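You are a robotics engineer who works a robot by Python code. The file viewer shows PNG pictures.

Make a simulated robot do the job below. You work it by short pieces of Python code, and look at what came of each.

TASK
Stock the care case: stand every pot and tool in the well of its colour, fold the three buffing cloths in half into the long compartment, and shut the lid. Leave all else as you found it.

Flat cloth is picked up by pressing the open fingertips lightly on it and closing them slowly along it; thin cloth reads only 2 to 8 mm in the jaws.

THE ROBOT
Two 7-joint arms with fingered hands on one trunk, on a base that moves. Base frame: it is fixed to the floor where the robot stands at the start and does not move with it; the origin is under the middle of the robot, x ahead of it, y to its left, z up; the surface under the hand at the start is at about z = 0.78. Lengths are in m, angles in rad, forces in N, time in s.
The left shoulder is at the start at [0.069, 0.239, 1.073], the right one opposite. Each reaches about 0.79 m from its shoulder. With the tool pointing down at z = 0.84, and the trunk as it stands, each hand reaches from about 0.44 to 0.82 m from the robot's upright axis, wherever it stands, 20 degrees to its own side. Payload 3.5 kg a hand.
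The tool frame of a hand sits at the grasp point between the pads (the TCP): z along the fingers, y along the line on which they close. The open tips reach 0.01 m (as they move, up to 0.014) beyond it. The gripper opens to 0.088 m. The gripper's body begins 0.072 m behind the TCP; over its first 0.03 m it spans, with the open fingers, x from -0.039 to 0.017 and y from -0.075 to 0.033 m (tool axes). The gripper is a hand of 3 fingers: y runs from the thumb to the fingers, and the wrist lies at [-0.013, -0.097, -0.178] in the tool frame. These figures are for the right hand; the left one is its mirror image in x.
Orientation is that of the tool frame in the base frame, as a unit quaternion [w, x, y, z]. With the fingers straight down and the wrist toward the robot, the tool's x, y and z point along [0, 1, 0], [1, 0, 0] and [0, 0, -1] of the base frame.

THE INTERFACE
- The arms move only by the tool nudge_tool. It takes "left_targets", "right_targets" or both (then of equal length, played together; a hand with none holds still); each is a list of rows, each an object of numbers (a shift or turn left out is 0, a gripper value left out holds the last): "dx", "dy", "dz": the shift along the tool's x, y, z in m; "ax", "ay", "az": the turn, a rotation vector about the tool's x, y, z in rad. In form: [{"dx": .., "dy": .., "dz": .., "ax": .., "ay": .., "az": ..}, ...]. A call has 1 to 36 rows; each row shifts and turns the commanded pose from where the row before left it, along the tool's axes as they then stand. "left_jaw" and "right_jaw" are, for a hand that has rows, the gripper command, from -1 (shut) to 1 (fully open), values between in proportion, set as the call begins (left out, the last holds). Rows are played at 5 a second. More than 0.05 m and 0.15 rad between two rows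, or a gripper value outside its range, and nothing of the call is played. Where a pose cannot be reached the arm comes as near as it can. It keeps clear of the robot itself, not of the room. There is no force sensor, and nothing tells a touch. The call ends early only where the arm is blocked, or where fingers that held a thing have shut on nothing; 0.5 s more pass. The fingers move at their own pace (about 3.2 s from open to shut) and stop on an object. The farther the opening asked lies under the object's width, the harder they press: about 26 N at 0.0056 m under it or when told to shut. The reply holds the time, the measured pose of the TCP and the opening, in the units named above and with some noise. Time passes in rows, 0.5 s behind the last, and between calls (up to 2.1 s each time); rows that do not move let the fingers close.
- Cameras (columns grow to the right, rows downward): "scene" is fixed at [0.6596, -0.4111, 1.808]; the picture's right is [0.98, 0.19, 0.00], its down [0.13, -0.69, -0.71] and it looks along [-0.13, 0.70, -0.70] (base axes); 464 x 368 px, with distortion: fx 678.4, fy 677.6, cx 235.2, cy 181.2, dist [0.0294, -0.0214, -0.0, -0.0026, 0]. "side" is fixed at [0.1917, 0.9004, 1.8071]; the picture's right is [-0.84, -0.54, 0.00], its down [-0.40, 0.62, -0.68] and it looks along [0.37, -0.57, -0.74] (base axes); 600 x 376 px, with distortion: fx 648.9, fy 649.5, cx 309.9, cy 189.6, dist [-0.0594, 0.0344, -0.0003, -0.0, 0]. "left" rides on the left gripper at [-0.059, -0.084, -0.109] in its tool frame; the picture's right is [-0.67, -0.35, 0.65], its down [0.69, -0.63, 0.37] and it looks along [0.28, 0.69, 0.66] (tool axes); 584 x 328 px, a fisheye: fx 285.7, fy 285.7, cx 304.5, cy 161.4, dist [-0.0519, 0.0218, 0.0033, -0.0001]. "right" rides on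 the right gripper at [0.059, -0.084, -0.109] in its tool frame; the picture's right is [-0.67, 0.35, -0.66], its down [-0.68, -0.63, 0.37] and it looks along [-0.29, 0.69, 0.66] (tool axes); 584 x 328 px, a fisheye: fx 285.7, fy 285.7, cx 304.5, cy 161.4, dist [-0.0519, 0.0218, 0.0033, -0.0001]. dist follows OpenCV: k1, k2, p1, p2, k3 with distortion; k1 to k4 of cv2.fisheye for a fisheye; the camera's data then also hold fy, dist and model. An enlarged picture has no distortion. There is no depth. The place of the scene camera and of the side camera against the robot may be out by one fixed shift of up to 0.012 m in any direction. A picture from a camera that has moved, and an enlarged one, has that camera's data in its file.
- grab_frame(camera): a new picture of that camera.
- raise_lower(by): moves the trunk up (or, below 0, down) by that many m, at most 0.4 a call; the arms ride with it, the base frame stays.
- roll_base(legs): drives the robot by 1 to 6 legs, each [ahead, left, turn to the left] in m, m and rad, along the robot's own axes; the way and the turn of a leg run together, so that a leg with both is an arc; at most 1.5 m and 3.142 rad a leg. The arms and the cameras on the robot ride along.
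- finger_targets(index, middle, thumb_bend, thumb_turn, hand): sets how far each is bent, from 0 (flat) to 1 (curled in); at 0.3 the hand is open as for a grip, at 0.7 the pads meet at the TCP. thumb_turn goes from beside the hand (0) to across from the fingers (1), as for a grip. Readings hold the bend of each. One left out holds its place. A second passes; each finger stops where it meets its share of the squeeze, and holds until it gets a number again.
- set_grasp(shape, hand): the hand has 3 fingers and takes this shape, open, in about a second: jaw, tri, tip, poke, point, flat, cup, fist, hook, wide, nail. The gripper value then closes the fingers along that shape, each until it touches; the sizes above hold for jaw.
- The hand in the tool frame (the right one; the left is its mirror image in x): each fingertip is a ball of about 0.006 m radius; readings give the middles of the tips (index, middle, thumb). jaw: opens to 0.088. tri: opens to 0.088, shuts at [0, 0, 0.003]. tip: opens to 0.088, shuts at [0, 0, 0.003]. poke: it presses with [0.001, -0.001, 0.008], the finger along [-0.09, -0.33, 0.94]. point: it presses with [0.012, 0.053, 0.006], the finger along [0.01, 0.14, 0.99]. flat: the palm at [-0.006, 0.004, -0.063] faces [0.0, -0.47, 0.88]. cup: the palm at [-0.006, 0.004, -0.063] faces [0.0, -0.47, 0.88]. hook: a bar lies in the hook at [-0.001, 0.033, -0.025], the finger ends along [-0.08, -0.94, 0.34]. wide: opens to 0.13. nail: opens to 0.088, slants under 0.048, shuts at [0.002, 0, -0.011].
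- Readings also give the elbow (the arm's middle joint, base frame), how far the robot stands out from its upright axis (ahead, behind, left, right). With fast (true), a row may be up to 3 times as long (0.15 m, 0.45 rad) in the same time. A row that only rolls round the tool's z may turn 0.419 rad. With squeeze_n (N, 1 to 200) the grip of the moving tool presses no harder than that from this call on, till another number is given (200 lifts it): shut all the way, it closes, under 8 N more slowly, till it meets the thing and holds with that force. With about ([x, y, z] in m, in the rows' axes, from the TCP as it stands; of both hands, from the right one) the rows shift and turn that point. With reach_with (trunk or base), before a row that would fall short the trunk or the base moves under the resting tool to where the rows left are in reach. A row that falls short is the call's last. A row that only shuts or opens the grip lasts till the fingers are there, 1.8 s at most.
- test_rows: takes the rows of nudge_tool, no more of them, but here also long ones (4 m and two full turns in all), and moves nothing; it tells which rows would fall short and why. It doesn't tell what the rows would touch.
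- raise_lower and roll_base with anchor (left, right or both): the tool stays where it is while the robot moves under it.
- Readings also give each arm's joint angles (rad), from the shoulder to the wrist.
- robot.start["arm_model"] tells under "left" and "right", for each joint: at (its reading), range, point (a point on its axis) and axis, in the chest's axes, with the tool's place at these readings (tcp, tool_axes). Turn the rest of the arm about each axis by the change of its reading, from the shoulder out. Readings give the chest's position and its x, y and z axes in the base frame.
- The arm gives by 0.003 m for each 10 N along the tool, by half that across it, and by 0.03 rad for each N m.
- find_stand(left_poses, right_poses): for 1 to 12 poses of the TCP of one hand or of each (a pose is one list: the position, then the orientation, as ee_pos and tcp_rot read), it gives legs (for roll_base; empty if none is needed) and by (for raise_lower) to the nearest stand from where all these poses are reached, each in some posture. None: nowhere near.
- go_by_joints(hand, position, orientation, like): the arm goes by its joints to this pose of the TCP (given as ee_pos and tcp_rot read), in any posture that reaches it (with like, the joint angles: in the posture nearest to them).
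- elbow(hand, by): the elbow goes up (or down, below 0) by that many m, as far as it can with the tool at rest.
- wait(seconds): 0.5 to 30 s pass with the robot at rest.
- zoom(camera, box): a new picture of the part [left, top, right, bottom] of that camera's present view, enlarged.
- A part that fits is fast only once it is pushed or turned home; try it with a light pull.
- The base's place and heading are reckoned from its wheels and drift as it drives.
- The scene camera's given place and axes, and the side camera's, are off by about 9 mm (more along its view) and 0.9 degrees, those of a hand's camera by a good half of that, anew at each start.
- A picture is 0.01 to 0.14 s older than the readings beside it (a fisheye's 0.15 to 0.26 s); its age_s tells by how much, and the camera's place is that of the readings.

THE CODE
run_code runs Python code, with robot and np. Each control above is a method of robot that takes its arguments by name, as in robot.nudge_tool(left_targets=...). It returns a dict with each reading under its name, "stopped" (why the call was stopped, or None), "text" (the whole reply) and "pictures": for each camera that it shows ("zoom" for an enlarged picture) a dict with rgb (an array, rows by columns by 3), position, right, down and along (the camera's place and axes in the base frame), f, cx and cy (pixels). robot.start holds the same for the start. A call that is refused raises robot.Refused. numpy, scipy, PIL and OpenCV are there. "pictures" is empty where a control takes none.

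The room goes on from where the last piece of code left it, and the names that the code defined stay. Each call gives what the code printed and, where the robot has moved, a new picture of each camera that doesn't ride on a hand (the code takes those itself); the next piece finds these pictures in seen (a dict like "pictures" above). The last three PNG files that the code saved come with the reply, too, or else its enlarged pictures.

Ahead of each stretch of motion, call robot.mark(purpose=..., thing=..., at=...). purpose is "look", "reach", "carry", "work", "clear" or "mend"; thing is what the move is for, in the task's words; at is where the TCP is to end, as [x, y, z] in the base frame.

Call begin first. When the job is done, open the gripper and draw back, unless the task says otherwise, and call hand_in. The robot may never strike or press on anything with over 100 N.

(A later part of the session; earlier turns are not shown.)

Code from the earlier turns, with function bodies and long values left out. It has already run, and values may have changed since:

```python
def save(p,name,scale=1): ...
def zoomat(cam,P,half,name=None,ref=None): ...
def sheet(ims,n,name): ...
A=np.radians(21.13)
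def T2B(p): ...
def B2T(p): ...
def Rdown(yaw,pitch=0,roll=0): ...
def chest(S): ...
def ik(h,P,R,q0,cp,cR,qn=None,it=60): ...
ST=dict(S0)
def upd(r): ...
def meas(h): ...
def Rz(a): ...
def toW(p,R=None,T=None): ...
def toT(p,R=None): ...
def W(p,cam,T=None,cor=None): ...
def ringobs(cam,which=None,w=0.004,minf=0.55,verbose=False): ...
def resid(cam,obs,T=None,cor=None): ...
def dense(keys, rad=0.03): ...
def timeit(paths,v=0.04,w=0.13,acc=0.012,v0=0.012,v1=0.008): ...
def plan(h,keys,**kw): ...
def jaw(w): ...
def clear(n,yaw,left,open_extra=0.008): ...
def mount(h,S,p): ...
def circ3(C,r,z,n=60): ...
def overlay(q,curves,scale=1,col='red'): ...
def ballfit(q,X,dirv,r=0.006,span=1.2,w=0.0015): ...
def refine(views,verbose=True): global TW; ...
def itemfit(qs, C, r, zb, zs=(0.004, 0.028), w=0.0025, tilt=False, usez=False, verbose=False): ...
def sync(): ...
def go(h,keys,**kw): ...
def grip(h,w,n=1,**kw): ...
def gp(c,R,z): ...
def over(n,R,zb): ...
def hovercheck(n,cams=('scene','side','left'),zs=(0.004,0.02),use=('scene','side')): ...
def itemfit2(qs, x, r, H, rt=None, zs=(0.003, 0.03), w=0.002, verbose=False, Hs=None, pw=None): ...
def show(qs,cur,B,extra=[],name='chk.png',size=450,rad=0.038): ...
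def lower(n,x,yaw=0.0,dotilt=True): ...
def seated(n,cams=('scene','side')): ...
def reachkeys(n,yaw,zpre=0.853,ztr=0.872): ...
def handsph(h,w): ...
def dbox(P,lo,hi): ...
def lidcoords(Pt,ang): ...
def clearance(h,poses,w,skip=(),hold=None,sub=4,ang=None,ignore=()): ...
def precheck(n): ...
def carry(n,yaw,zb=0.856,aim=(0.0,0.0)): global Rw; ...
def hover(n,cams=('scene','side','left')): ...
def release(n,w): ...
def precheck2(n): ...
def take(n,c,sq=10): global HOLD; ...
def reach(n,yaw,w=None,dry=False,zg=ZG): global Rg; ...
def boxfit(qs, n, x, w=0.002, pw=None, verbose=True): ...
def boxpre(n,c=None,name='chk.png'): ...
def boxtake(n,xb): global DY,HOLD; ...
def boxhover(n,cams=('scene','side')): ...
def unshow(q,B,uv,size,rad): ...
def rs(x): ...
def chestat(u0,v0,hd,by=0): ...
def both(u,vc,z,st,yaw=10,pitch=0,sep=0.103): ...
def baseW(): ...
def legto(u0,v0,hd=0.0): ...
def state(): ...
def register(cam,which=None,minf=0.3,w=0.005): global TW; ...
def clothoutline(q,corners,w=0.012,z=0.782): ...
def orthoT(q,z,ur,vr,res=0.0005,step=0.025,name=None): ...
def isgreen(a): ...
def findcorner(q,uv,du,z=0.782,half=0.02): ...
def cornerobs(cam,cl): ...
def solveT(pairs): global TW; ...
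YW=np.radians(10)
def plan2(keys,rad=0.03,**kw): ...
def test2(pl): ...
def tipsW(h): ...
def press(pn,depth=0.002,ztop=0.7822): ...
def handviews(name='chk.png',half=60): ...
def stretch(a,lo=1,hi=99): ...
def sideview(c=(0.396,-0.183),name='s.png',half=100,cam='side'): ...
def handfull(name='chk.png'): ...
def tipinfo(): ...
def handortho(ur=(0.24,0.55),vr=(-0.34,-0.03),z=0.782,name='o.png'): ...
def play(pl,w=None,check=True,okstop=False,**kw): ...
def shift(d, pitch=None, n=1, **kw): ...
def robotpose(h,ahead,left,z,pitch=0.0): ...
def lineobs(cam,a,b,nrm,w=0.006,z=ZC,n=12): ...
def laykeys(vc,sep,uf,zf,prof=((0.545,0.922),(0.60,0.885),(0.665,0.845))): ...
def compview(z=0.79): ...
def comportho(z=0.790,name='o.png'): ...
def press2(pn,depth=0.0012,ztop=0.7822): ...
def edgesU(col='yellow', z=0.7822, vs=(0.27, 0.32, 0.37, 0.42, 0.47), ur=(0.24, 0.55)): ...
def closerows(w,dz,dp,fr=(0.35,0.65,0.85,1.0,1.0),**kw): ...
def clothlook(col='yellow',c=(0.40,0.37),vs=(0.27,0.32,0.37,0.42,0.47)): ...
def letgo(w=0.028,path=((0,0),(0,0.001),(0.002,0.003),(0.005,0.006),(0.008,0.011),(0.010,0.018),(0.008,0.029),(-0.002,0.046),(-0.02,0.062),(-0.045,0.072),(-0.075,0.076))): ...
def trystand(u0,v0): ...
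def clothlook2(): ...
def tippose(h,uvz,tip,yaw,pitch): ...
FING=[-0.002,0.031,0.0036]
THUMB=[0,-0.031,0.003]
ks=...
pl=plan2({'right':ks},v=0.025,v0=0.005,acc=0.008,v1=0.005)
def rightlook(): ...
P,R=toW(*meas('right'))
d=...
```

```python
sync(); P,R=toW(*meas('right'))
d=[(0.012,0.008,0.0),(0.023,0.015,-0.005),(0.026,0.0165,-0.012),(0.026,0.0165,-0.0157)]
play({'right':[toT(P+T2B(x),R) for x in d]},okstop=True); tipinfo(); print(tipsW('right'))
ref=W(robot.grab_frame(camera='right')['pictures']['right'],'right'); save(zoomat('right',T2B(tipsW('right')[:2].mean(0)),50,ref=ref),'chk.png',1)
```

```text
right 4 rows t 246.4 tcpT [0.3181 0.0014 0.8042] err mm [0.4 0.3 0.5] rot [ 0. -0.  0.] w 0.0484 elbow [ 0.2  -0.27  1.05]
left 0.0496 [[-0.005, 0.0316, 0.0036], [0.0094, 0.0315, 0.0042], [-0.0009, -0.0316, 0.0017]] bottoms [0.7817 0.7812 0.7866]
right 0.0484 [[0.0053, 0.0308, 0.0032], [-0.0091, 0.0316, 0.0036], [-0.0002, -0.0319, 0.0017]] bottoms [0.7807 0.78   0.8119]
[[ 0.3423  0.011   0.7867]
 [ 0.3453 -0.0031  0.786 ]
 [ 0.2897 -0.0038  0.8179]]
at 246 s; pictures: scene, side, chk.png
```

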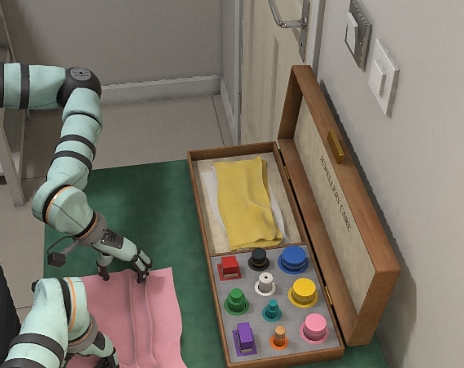

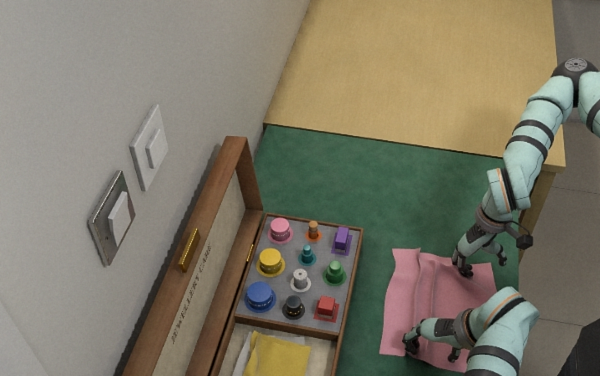

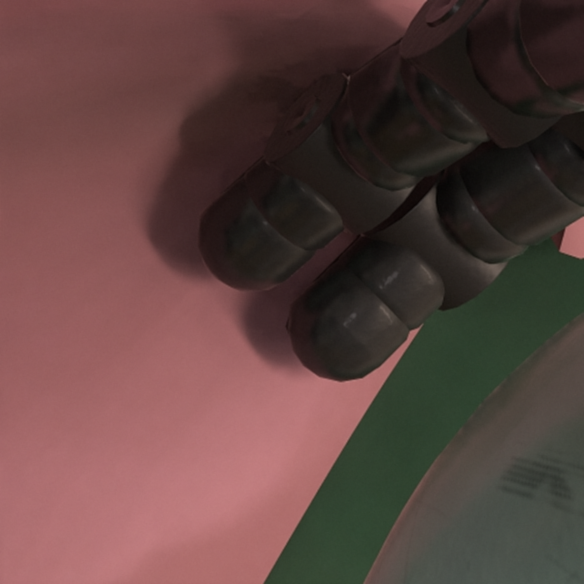

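```python
sync(); P,R=toW(*meas('right'))
d=[(0,0,-0.0008),(-0.002,-0.001,-0.0008),(-0.007,-0.004,-0.0008),(-0.013,-0.008,-0.0008),(-0.019,-0.012,-0.0008),(-0.024,-0.015,-0.0008),(-0.026,-0.016,-0.0008),(-0.026,-0.016,0.003),(-0.023,-0.015,0.016)]
play({'right':[toT(P+T2B(x),R) for x in d]},okstop=True); tipinfo(); rightlook()
```

```text
right 9 rows t 248.7 tcpT [ 0.295  -0.014   0.8201] err mm [ 0.  -0.3 -0.1] rot [ 0. -0.  0.] w 0.0513 elbow [ 0.18 -0.28  1.08]
left 0.0499 [[-0.005, 0.0316, 0.0036], [0.0093, 0.0315, 0.0029], [-0.0009, -0.0316, 0.0017]] bottoms [0.7813 0.7821 0.7862]
right 0.0513 [[0.0048, 0.0303, 0.0028], [-0.0091, 0.0316, 0.0036], [0.0, -0.0323, 0.0028]] bottoms [0.7972 0.7959 0.8271]
at 249 s; pictures: scene, side, s.png, o.png
```

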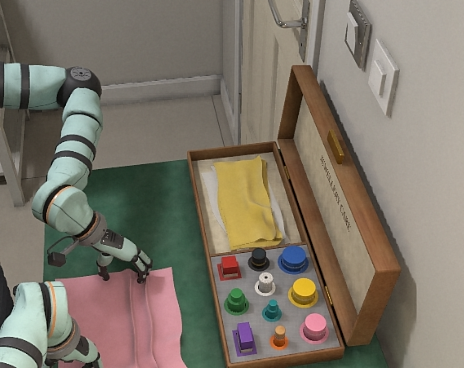

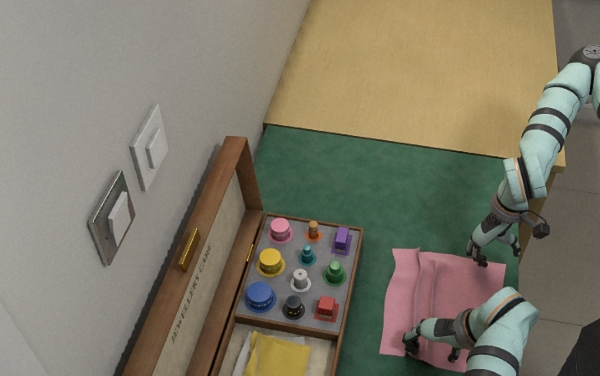

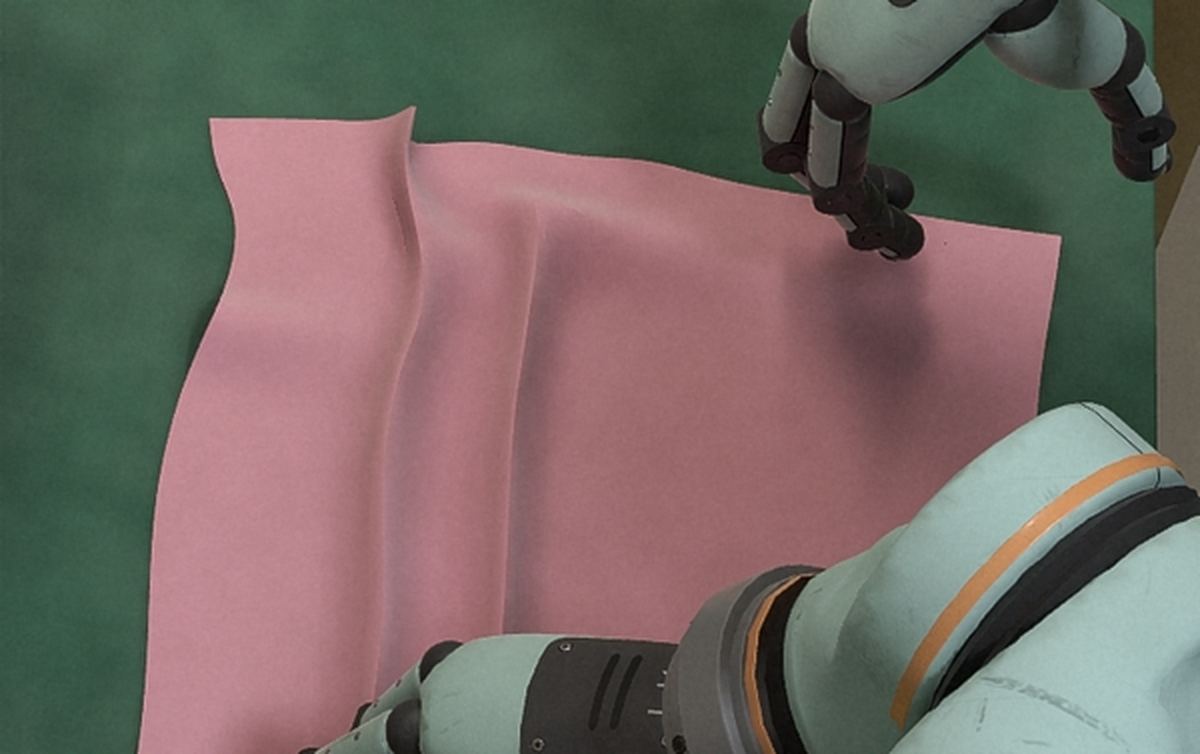

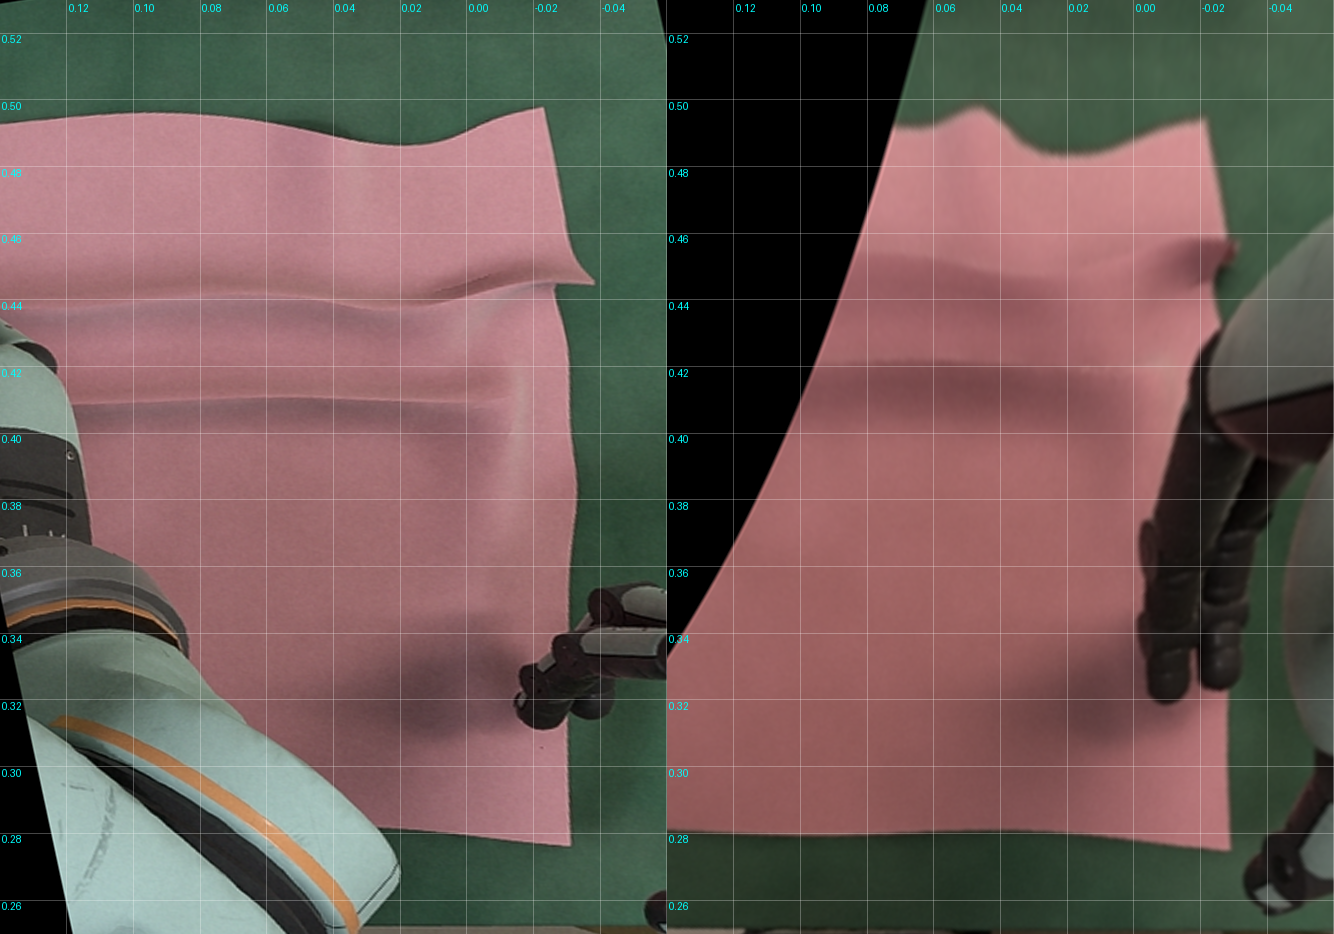

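```python
robot.mark(purpose='reach',thing='pink buffing cloth (pinch its midline)',at=[float(x) for x in T2B([0.401,0.003,0.7904])])
ks=[(T2B([0.36,-0.003,0.826]),Rdown(A+YW,-0.2),0.02),(T2B([0.401,0.003,0.814]),Rdown(A+YW,0.044),0.012),(T2B([0.401,0.003,0.7904]),Rdown(A+YW,0.044),0.0)]
pl=plan2({'right':ks},v=0.025,v0=0.008,acc=0.005,v1=0.003); n=len(pl['right']); print(n)
P,R=toW(*meas('left')); p=B2T(P)
pl['left']=[toT(T2B([p[0]+0.001*t,p[1],p[2]+(0.7906-p[2])*t]),Rdown(A-YW,-0.05+0.10*t)) for t in np.clip((np.arange(1,n+1)-(n-4))/4,0,1)]
play(pl,w={'right':0.042},okstop=True); tipinfo(); print(tipsW('left'),tipsW('right'))
q=clothlook2()
```

```text
9
right 9 rows t 251.0 tcpT [0.4006 0.0034 0.791 ] err mm [-0.5  0.2  0.6] rot [0.    0.006 0.004] w 0.042 elbow [ 0.17 -0.28  1.02]
left 9 rows t 251.0 tcpT [0.3999 0.1927 0.7918] err mm [-0.9 -1.   1.2] rot [-0.002  0.009 -0.001] w 0.0488 elbow [0.35 0.51 1.  ]
left 0.0488 [[-0.005, 0.0316, 0.0036], [0.0093, 0.0315, 0.0029], [0.0001, -0.0307, 0.0021]] bottoms [0.7835 0.7842 0.7825]
right 0.042 [[0.0055, 0.0268, 0.003], [-0.009, 0.0269, 0.0033], [0.0002, -0.0284, 0.0018]] bottoms [0.7831 0.7827 0.7821]
[[0.4303 0.1822 0.7895]
 [0.4327 0.1963 0.7902]
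 [0.3698 0.1981 0.7885]] [[ 0.4261  0.0135  0.7891]
 [ 0.4288 -0.0007  0.7887]
 [ 0.3727 -0.0015  0.7881]]
scene     -      -   | nan 0.4885 | nan 0.4950 | nan 0.4915 | 0.2765 0.4900
side   0.2795 0.4940 | 0.2825 0.4915 | nan 0.4965 | nan 0.4925 | nan 0.4920
left      -      -   | nan nan | nan 0.4950 | 0.2825 0.4920 | nan nan
right  nan nan | nan 0.5000 | nan 0.4940 | nan 0.4905 | 0.3280 nan
at 251 s; pictures: scene, side, s.png, chk.png, h.png
```

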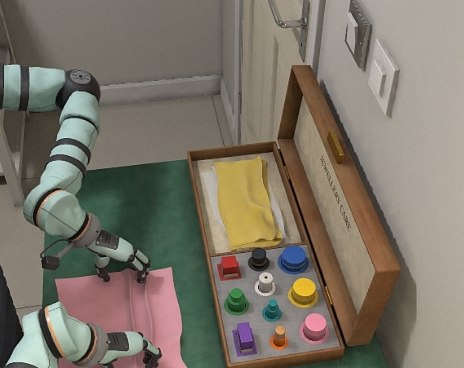

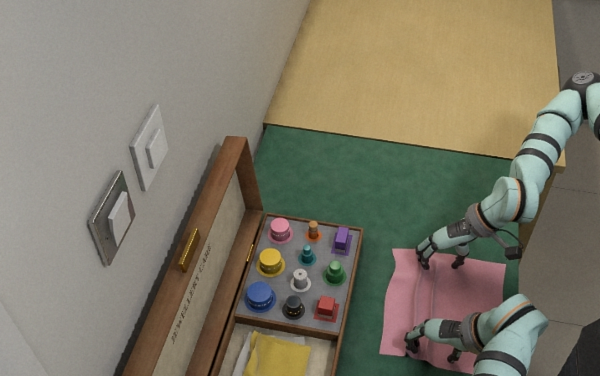

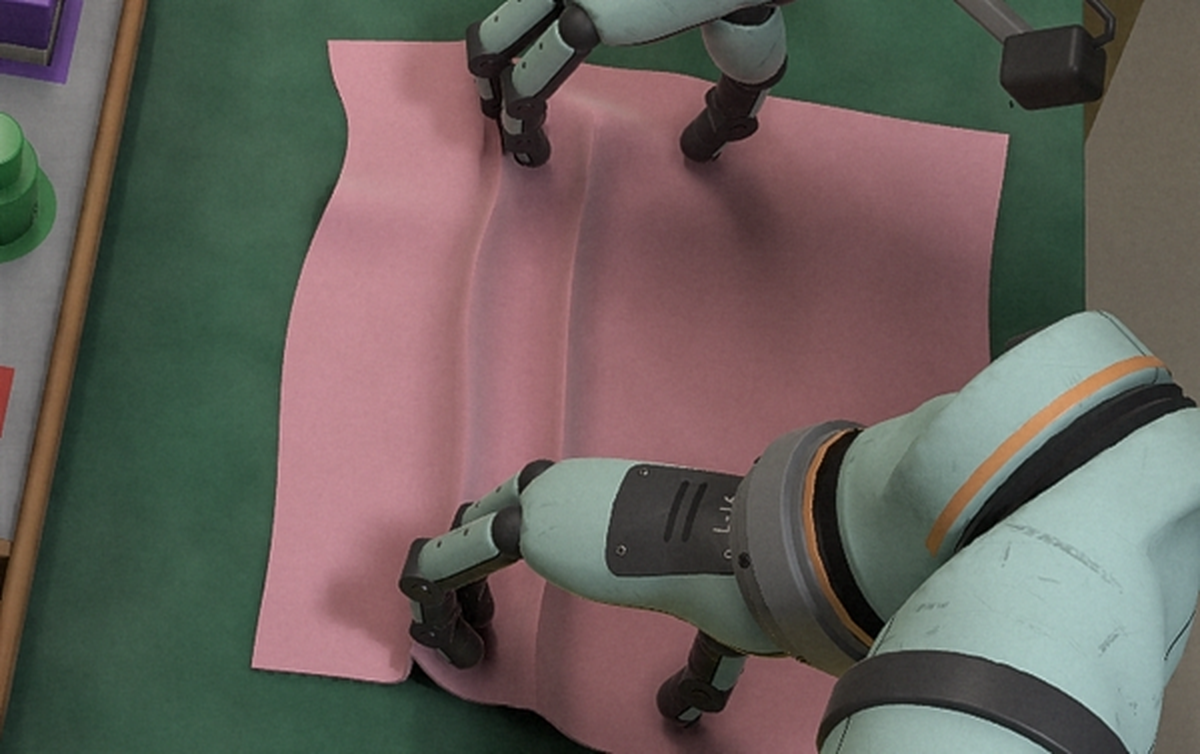

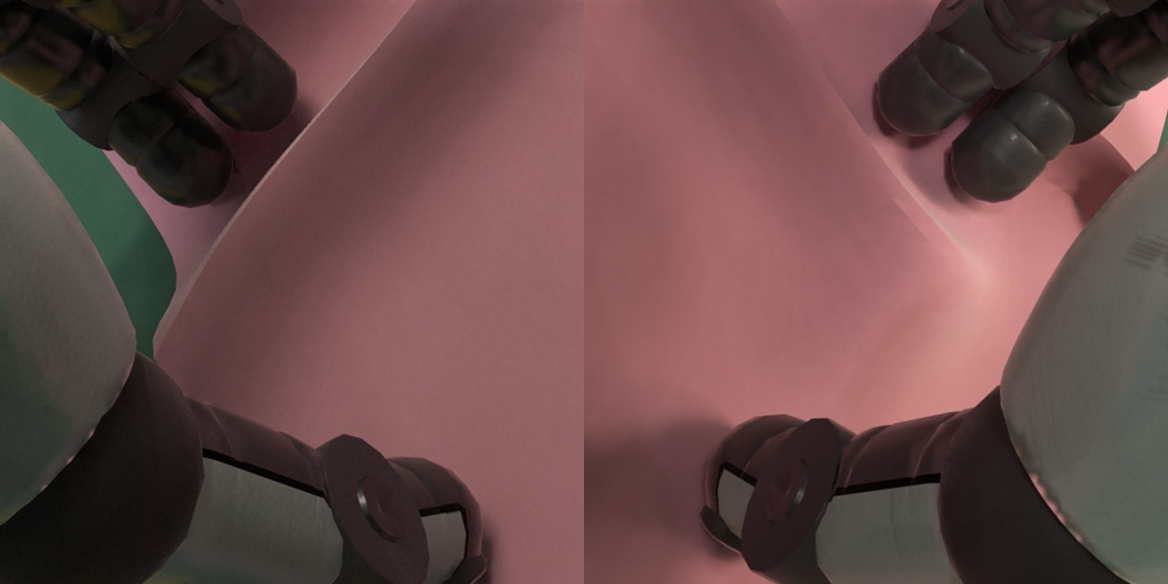

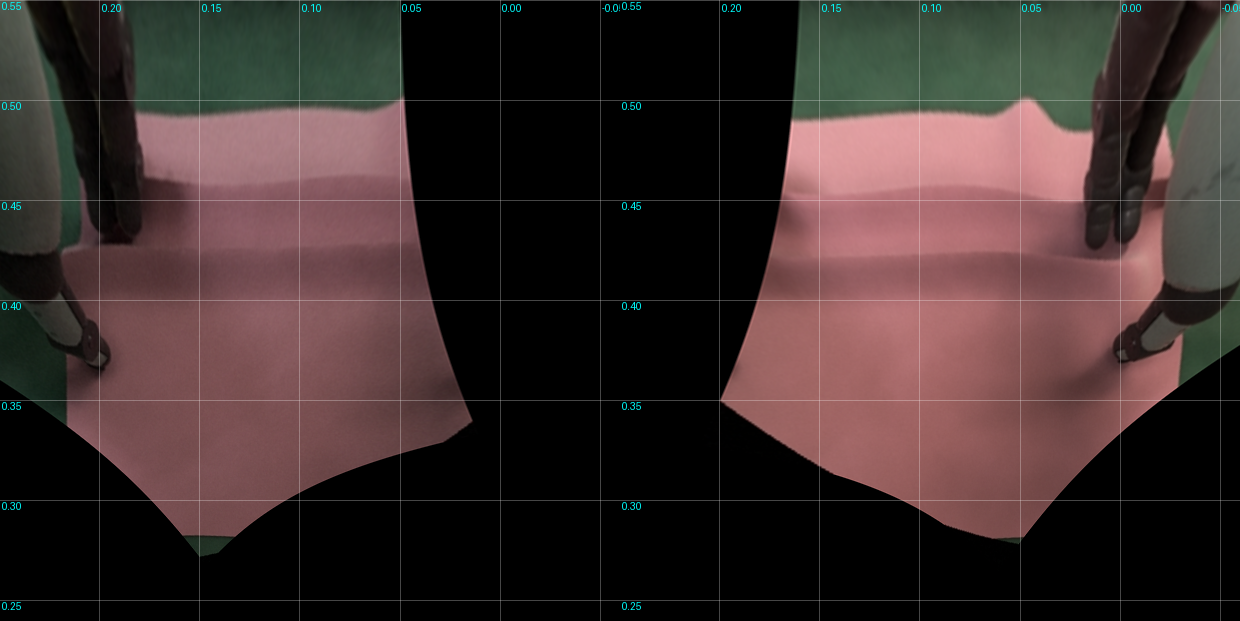

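```python
shift({'left':[0,0,-0.0013],'right':[0,0,-0.0013]},okstop=True); tipinfo()
r=upd(robot.finger_targets(thumb_bend=0.66,hand='left')); tipinfo()
r=upd(robot.finger_targets(thumb_bend=0.66,hand='right')); tipinfo(); print(tipsW('left'),tipsW('right'))
q=clothlook2()
```

```text
left 1 rows t 251.6 tcpT [0.3993 0.193  0.7919] err mm [-0.7  0.1  1.4] rot [ 0.  0. -0.] w 0.0489 elbow [0.35 0.51 1.  ]
right 1 rows t 251.6 tcpT [0.4007 0.0039 0.7914] err mm [-0.1  0.5  1.7] rot [-0.003  0.004  0.   ] w 0.0418 elbow [ 0.17 -0.28  1.02]
left 0.0489 [[-0.005, 0.0316, 0.0036], [0.0093, 0.0315, 0.0029], [0.0001, -0.0307, 0.0021]] bottoms [0.7836 0.7843 0.7826]
right 0.0418 [[0.0055, 0.0268, 0.003], [-0.009, 0.0269, 0.0033], [0.0002, -0.0286, 0.0025]] bottoms [0.7834 0.783  0.7819]
left 0.0428 [[-0.005, 0.0316, 0.0036], [0.0093, 0.0315, 0.0029], [0.0, -0.0269, 0.0042]] bottoms [0.7844 0.7851 0.7818]
right 0.0415 [[0.0055, 0.0268, 0.003], [-0.009, 0.0269, 0.0033], [-0.0006, -0.0278, 0.0029]] bottoms [0.7833 0.783  0.7814]
left 0.0421 [[-0.005, 0.0316, 0.0036], [0.0093, 0.0315, 0.0029], [0.0, -0.0252, 0.0042]] bottoms [0.7845 0.7852 0.7819]
right 0.0349 [[0.0055, 0.0268, 0.003], [-0.009, 0.0269, 0.0033], [0.001, -0.0226, 0.0042]] bottoms [0.7843 0.7839 0.7815]
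[[0.4266 0.1828 0.7905]
 [0.4291 0.1969 0.7912]
 [0.3717 0.1978 0.7879]] [[ 0.4239  0.014   0.7903]
 [ 0.4265 -0.0002  0.7899]
 [ 0.3761  0.0008  0.7875]]
scene     -      -   | 0.2800 0.4880 | nan 0.4950 | nan 0.4910 | 0.2770 0.4900
side   0.2800 0.4940 | 0.2825 0.4910 | nan 0.4965 | nan 0.4925 | nan 0.4920
left      -      -   | nan nan | nan 0.4965 | 0.2830 0.4925 | nan nan
right  nan nan | nan 0.5005 | nan 0.4945 | nan 0.4915 | 0.3270 nan
at 254 s; pictures: scene, side, s.png, chk.png, h.png
```

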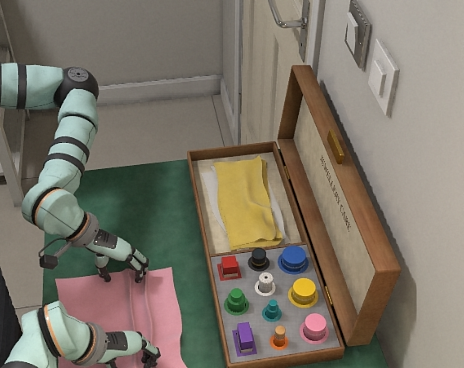

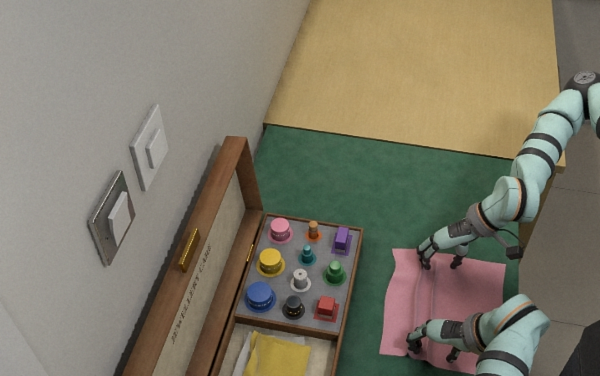

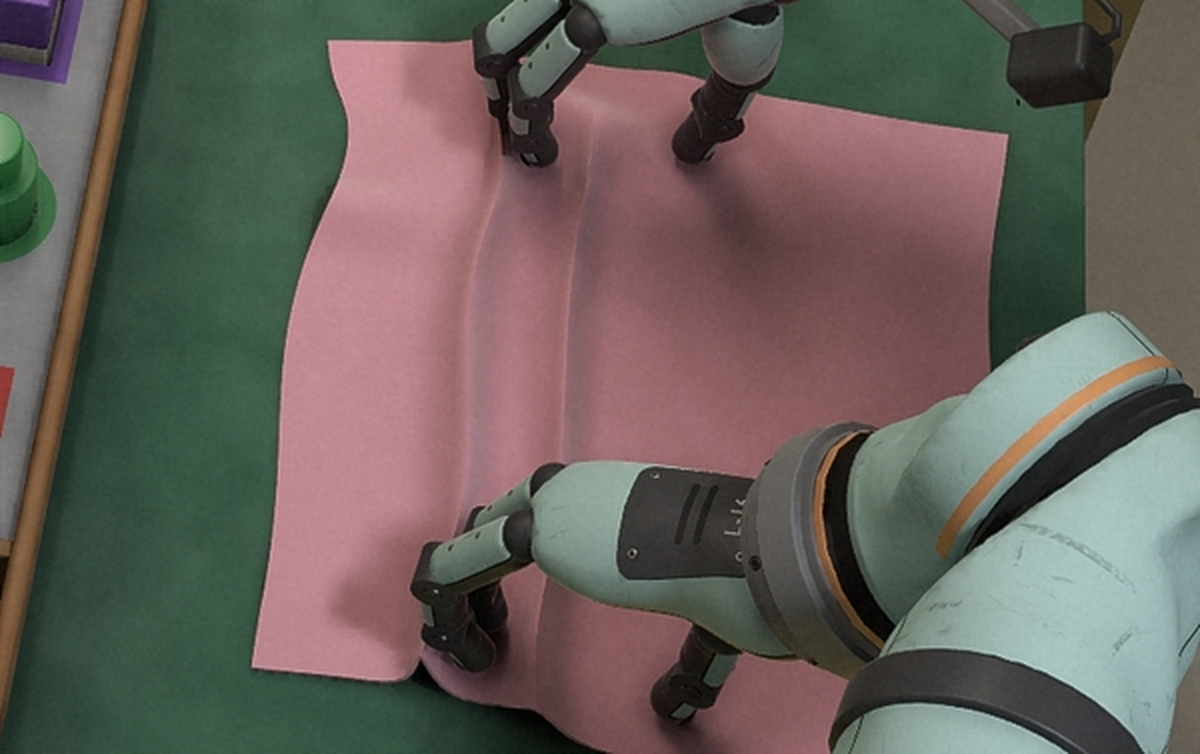

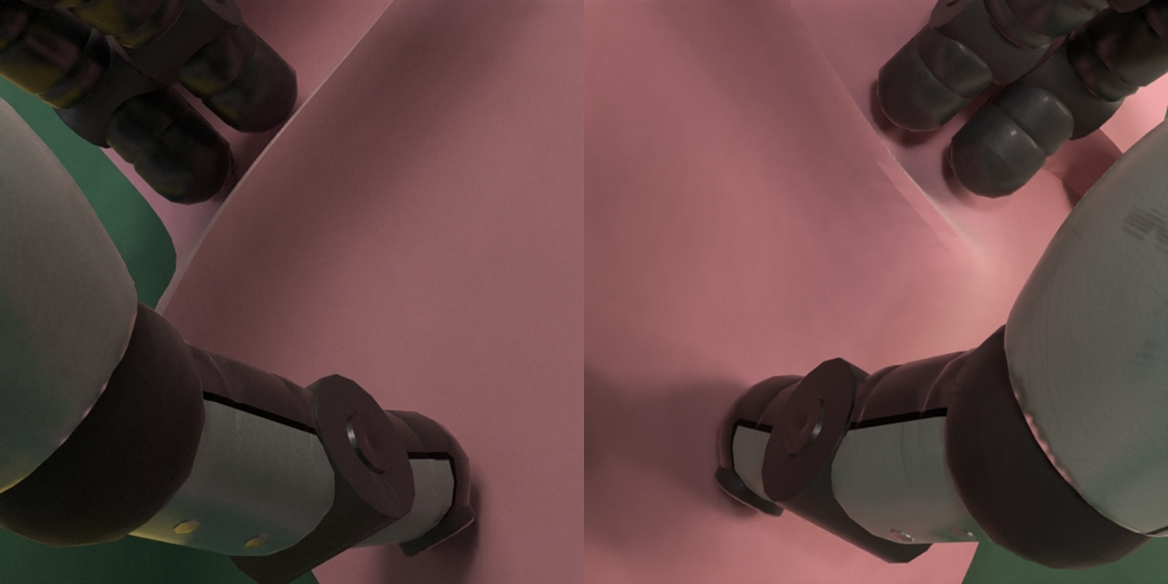

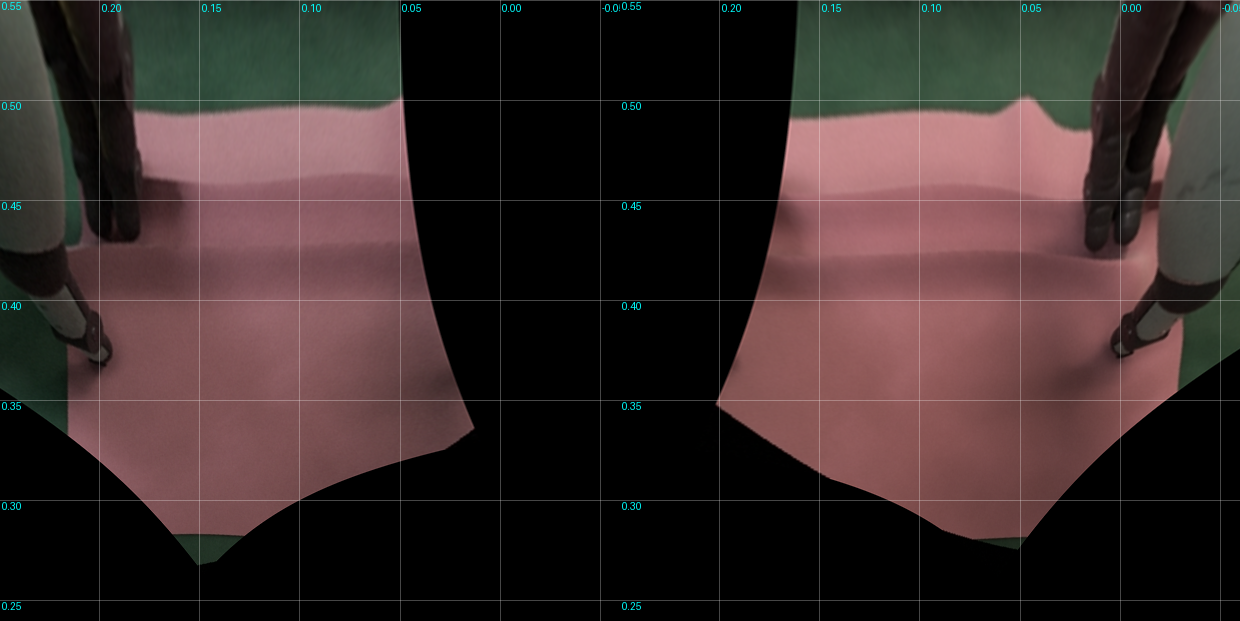

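```python
shift({'left':[0,0,0.0018],'right':[0,0,0.0016]},n=4,okstop=True); tipinfo(); print(tipsW('left'),tipsW('right'))
```

```text
left 4 rows t 254.6 tcpT [0.3979 0.1932 0.7931] err mm [ 1.5  0.4 -1.7] rot [-0.001 -0.002  0.003] w 0.04 elbow [0.35 0.51 1.  ]
right 4 rows t 254.6 tcpT [0.3991 0.0035 0.7925] err mm [ 0.8  0.  -1.5] rot [ 0.002 -0.001  0.   ] w 0.0321 elbow [ 0.17 -0.28  1.02]
left 0.04 [[-0.005, 0.0316, 0.0036], [0.0093, 0.0315, 0.0029], [0.0004, -0.024, 0.0036]] bottoms [0.7847 0.7854 0.7826]
right 0.0321 [[0.0055, 0.0268, 0.003], [-0.009, 0.0269, 0.0033], [0.0006, -0.0192, 0.0044]] bottoms [0.7844 0.7841 0.7815]
[[0.4282 0.1827 0.7907]
 [0.4306 0.1968 0.7914]
 [0.3745 0.1977 0.7886]] [[ 0.4246  0.0137  0.7904]
 [ 0.4273 -0.0005  0.7901]
 [ 0.3803  0.0007  0.7875]]
at 255 s; pictures: scene, side
```

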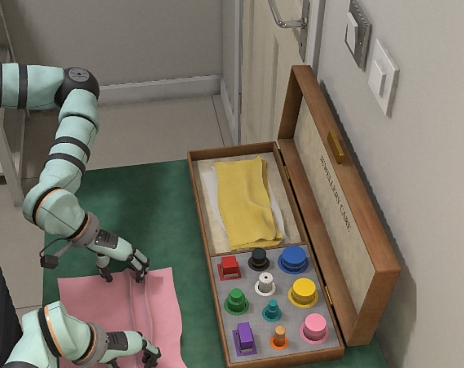

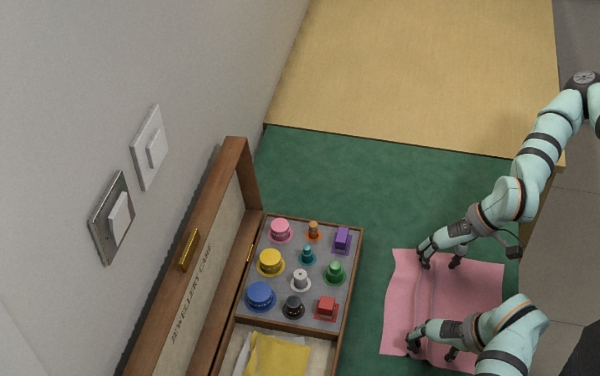

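```python
q=clothlook2(); print(robot.test_rows(left_targets=[{'dx':0}],right_targets=[{'dx':0}])['text'])
```

```text
scene     -      -   | 0.2815 0.4885 | nan 0.4950 | nan 0.4910 | 0.2800 0.4900
side   0.2820 0.4940 | 0.2835 0.4915 | nan 0.4965 | nan 0.4930 | nan 0.4920
left      -      -   | nan nan | nan 0.4965 | 0.2850 0.4930 | nan nan
right  nan nan | nan 0.5000 | nan 0.4945 | nan 0.4910 | nan nan
every row is in reach
left fingertips at the last pose, as now bent (base frame): [[0.333, 0.325, 0.789], [0.33, 0.338, 0.789], [0.278, 0.319, 0.785]]
right fingertips at the last pose, as now bent (base frame): [[0.392, 0.166, 0.788], [0.4, 0.154, 0.788], [0.355, 0.137, 0.785]]
at 255 s; pictures: scene, side, s.png, chk.png, h.png
```

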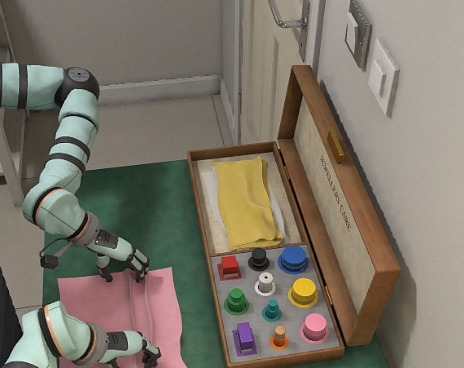

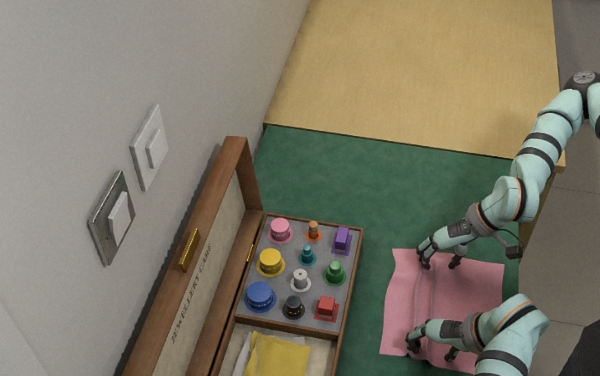

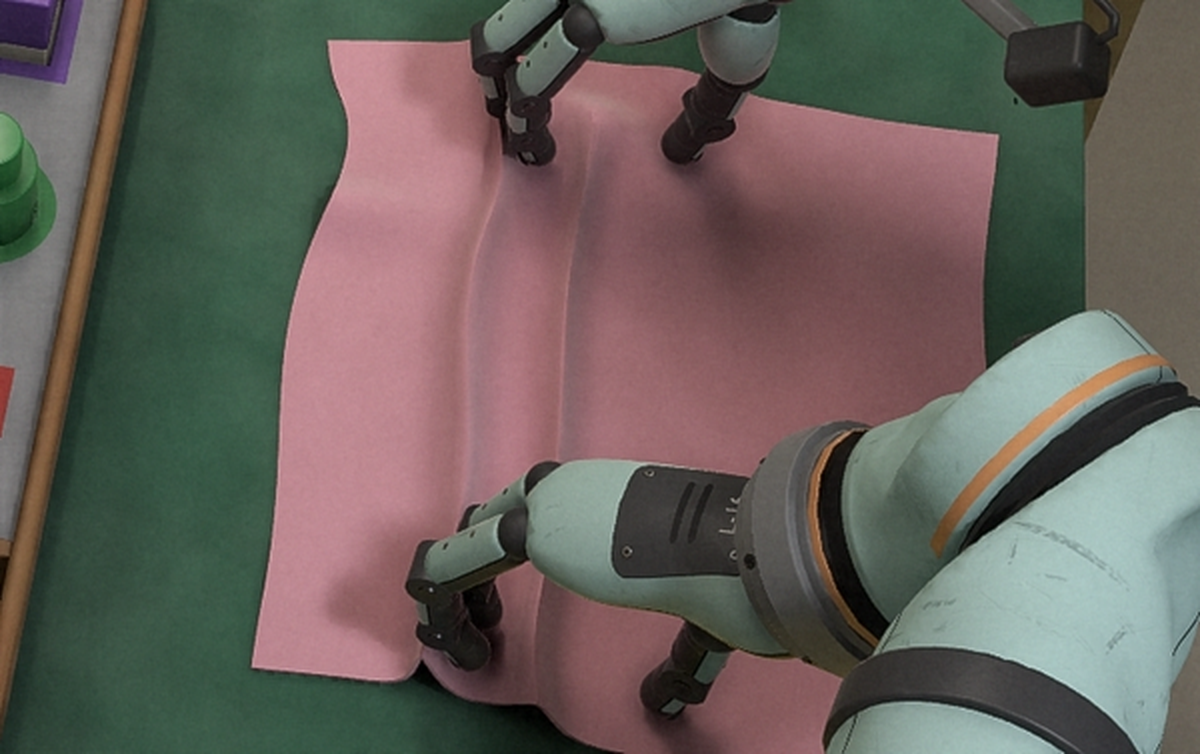

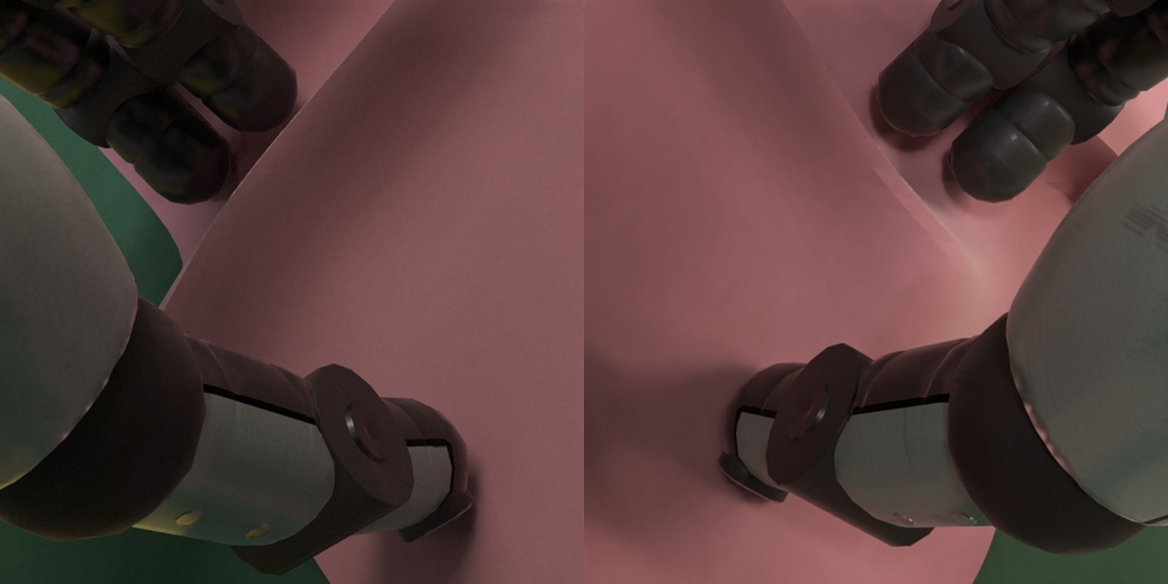

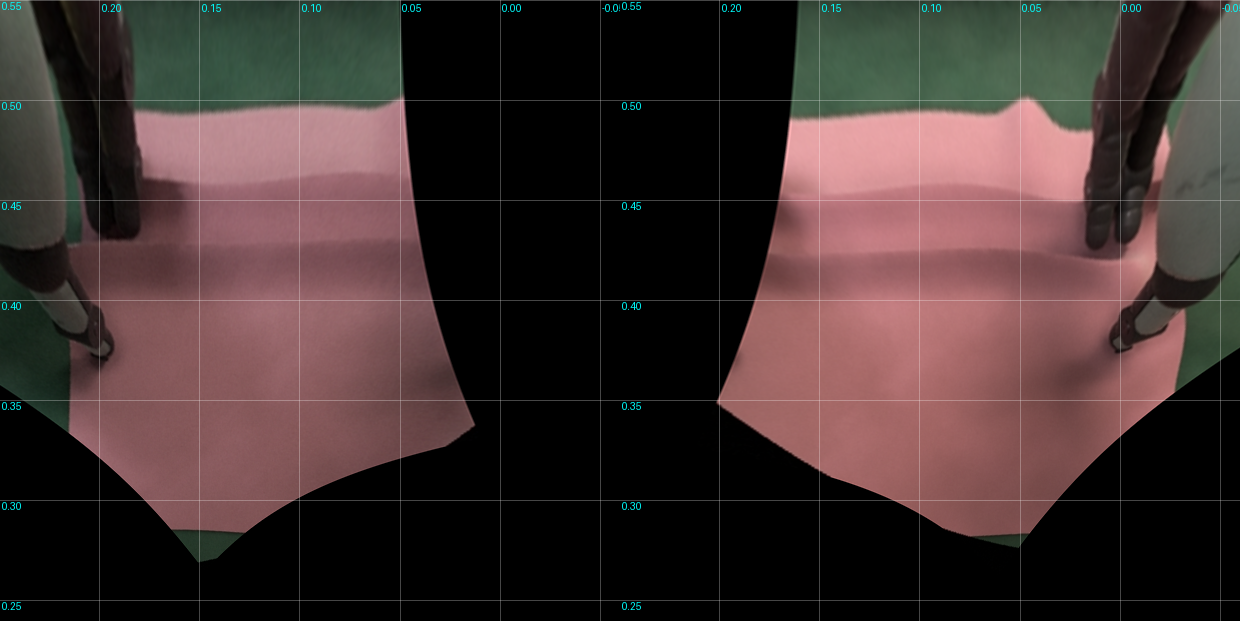

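```python
shift({'left':[0.005,0,0.0013],'right':[0.005,0,0.0013]},n=5,okstop=True); tipinfo(); print(tipsW('left'),tipsW('right'))
```

```text
left 5 rows t 255.9 tcpT [0.4047 0.1926 0.7926] err mm [ 1.9  0.1 -1.8] rot [ 0.002 -0.007  0.002] w 0.0316 elbow [0.35 0.51 1.  ]
right 5 rows t 255.9 tcpT [0.4057 0.0027 0.7918] err mm [ 1.8 -0.2 -2. ] rot [ 0.004 -0.005 -0.001] w 0.0243 elbow [ 0.17 -0.28  1.02]
left 0.0316 [[-0.005, 0.0316, 0.0036], [0.0093, 0.0315, 0.0029], [-0.0015, -0.016, 0.0027]] bottoms [0.7844 0.7851 0.7832]
right 0.0243 [[0.0055, 0.0268, 0.003], [-0.009, 0.0269, 0.0033], [0.0018, -0.0129, 0.0026]] bottoms [0.7839 0.7835 0.7827]
[[0.435  0.1822 0.7904]
 [0.4374 0.1963 0.7911]
 [0.3888 0.1939 0.7892]] [[ 0.4312  0.0129  0.7899]
 [ 0.4339 -0.0013  0.7895]
 [ 0.3928  0.0022  0.7887]]
at 256 s; pictures: scene, side
```

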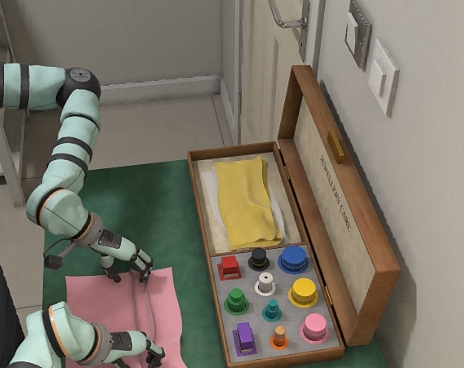

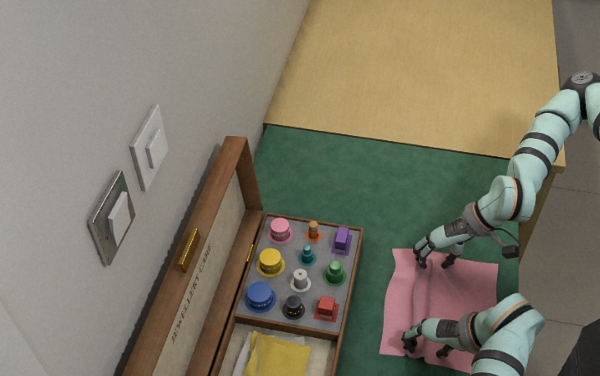

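```python
q=clothlook2(); print(robot.test_rows(left_targets=[{'dx':0}],right_targets=[{'dx':0}])['text'])
```

```text
scene     -      -   | 0.2920 0.4880 | nan 0.4950 | nan 0.4915 | 0.2935 0.4900
side   0.2930 0.4940 | 0.2935 0.4915 | nan 0.4970 | 0.3290 0.4925 | nan 0.4920
left      -      -   | nan nan | nan 0.4970 | 0.2960 0.4940 | nan nan
right  nan nan | 0.2945 0.5015 | nan 0.4955 | nan 0.4920 | nan nan
every row is in reach
left fingertips at the last pose, as now bent (base frame): [[0.337, 0.327, 0.79], [0.334, 0.34, 0.79], [0.291, 0.32, 0.787]]
right fingertips at the last pose, as now bent (base frame): [[0.396, 0.167, 0.79], [0.405, 0.156, 0.79], [0.365, 0.144, 0.788]]
at 256 s; pictures: scene, side, s.png, chk.png, h.png
```

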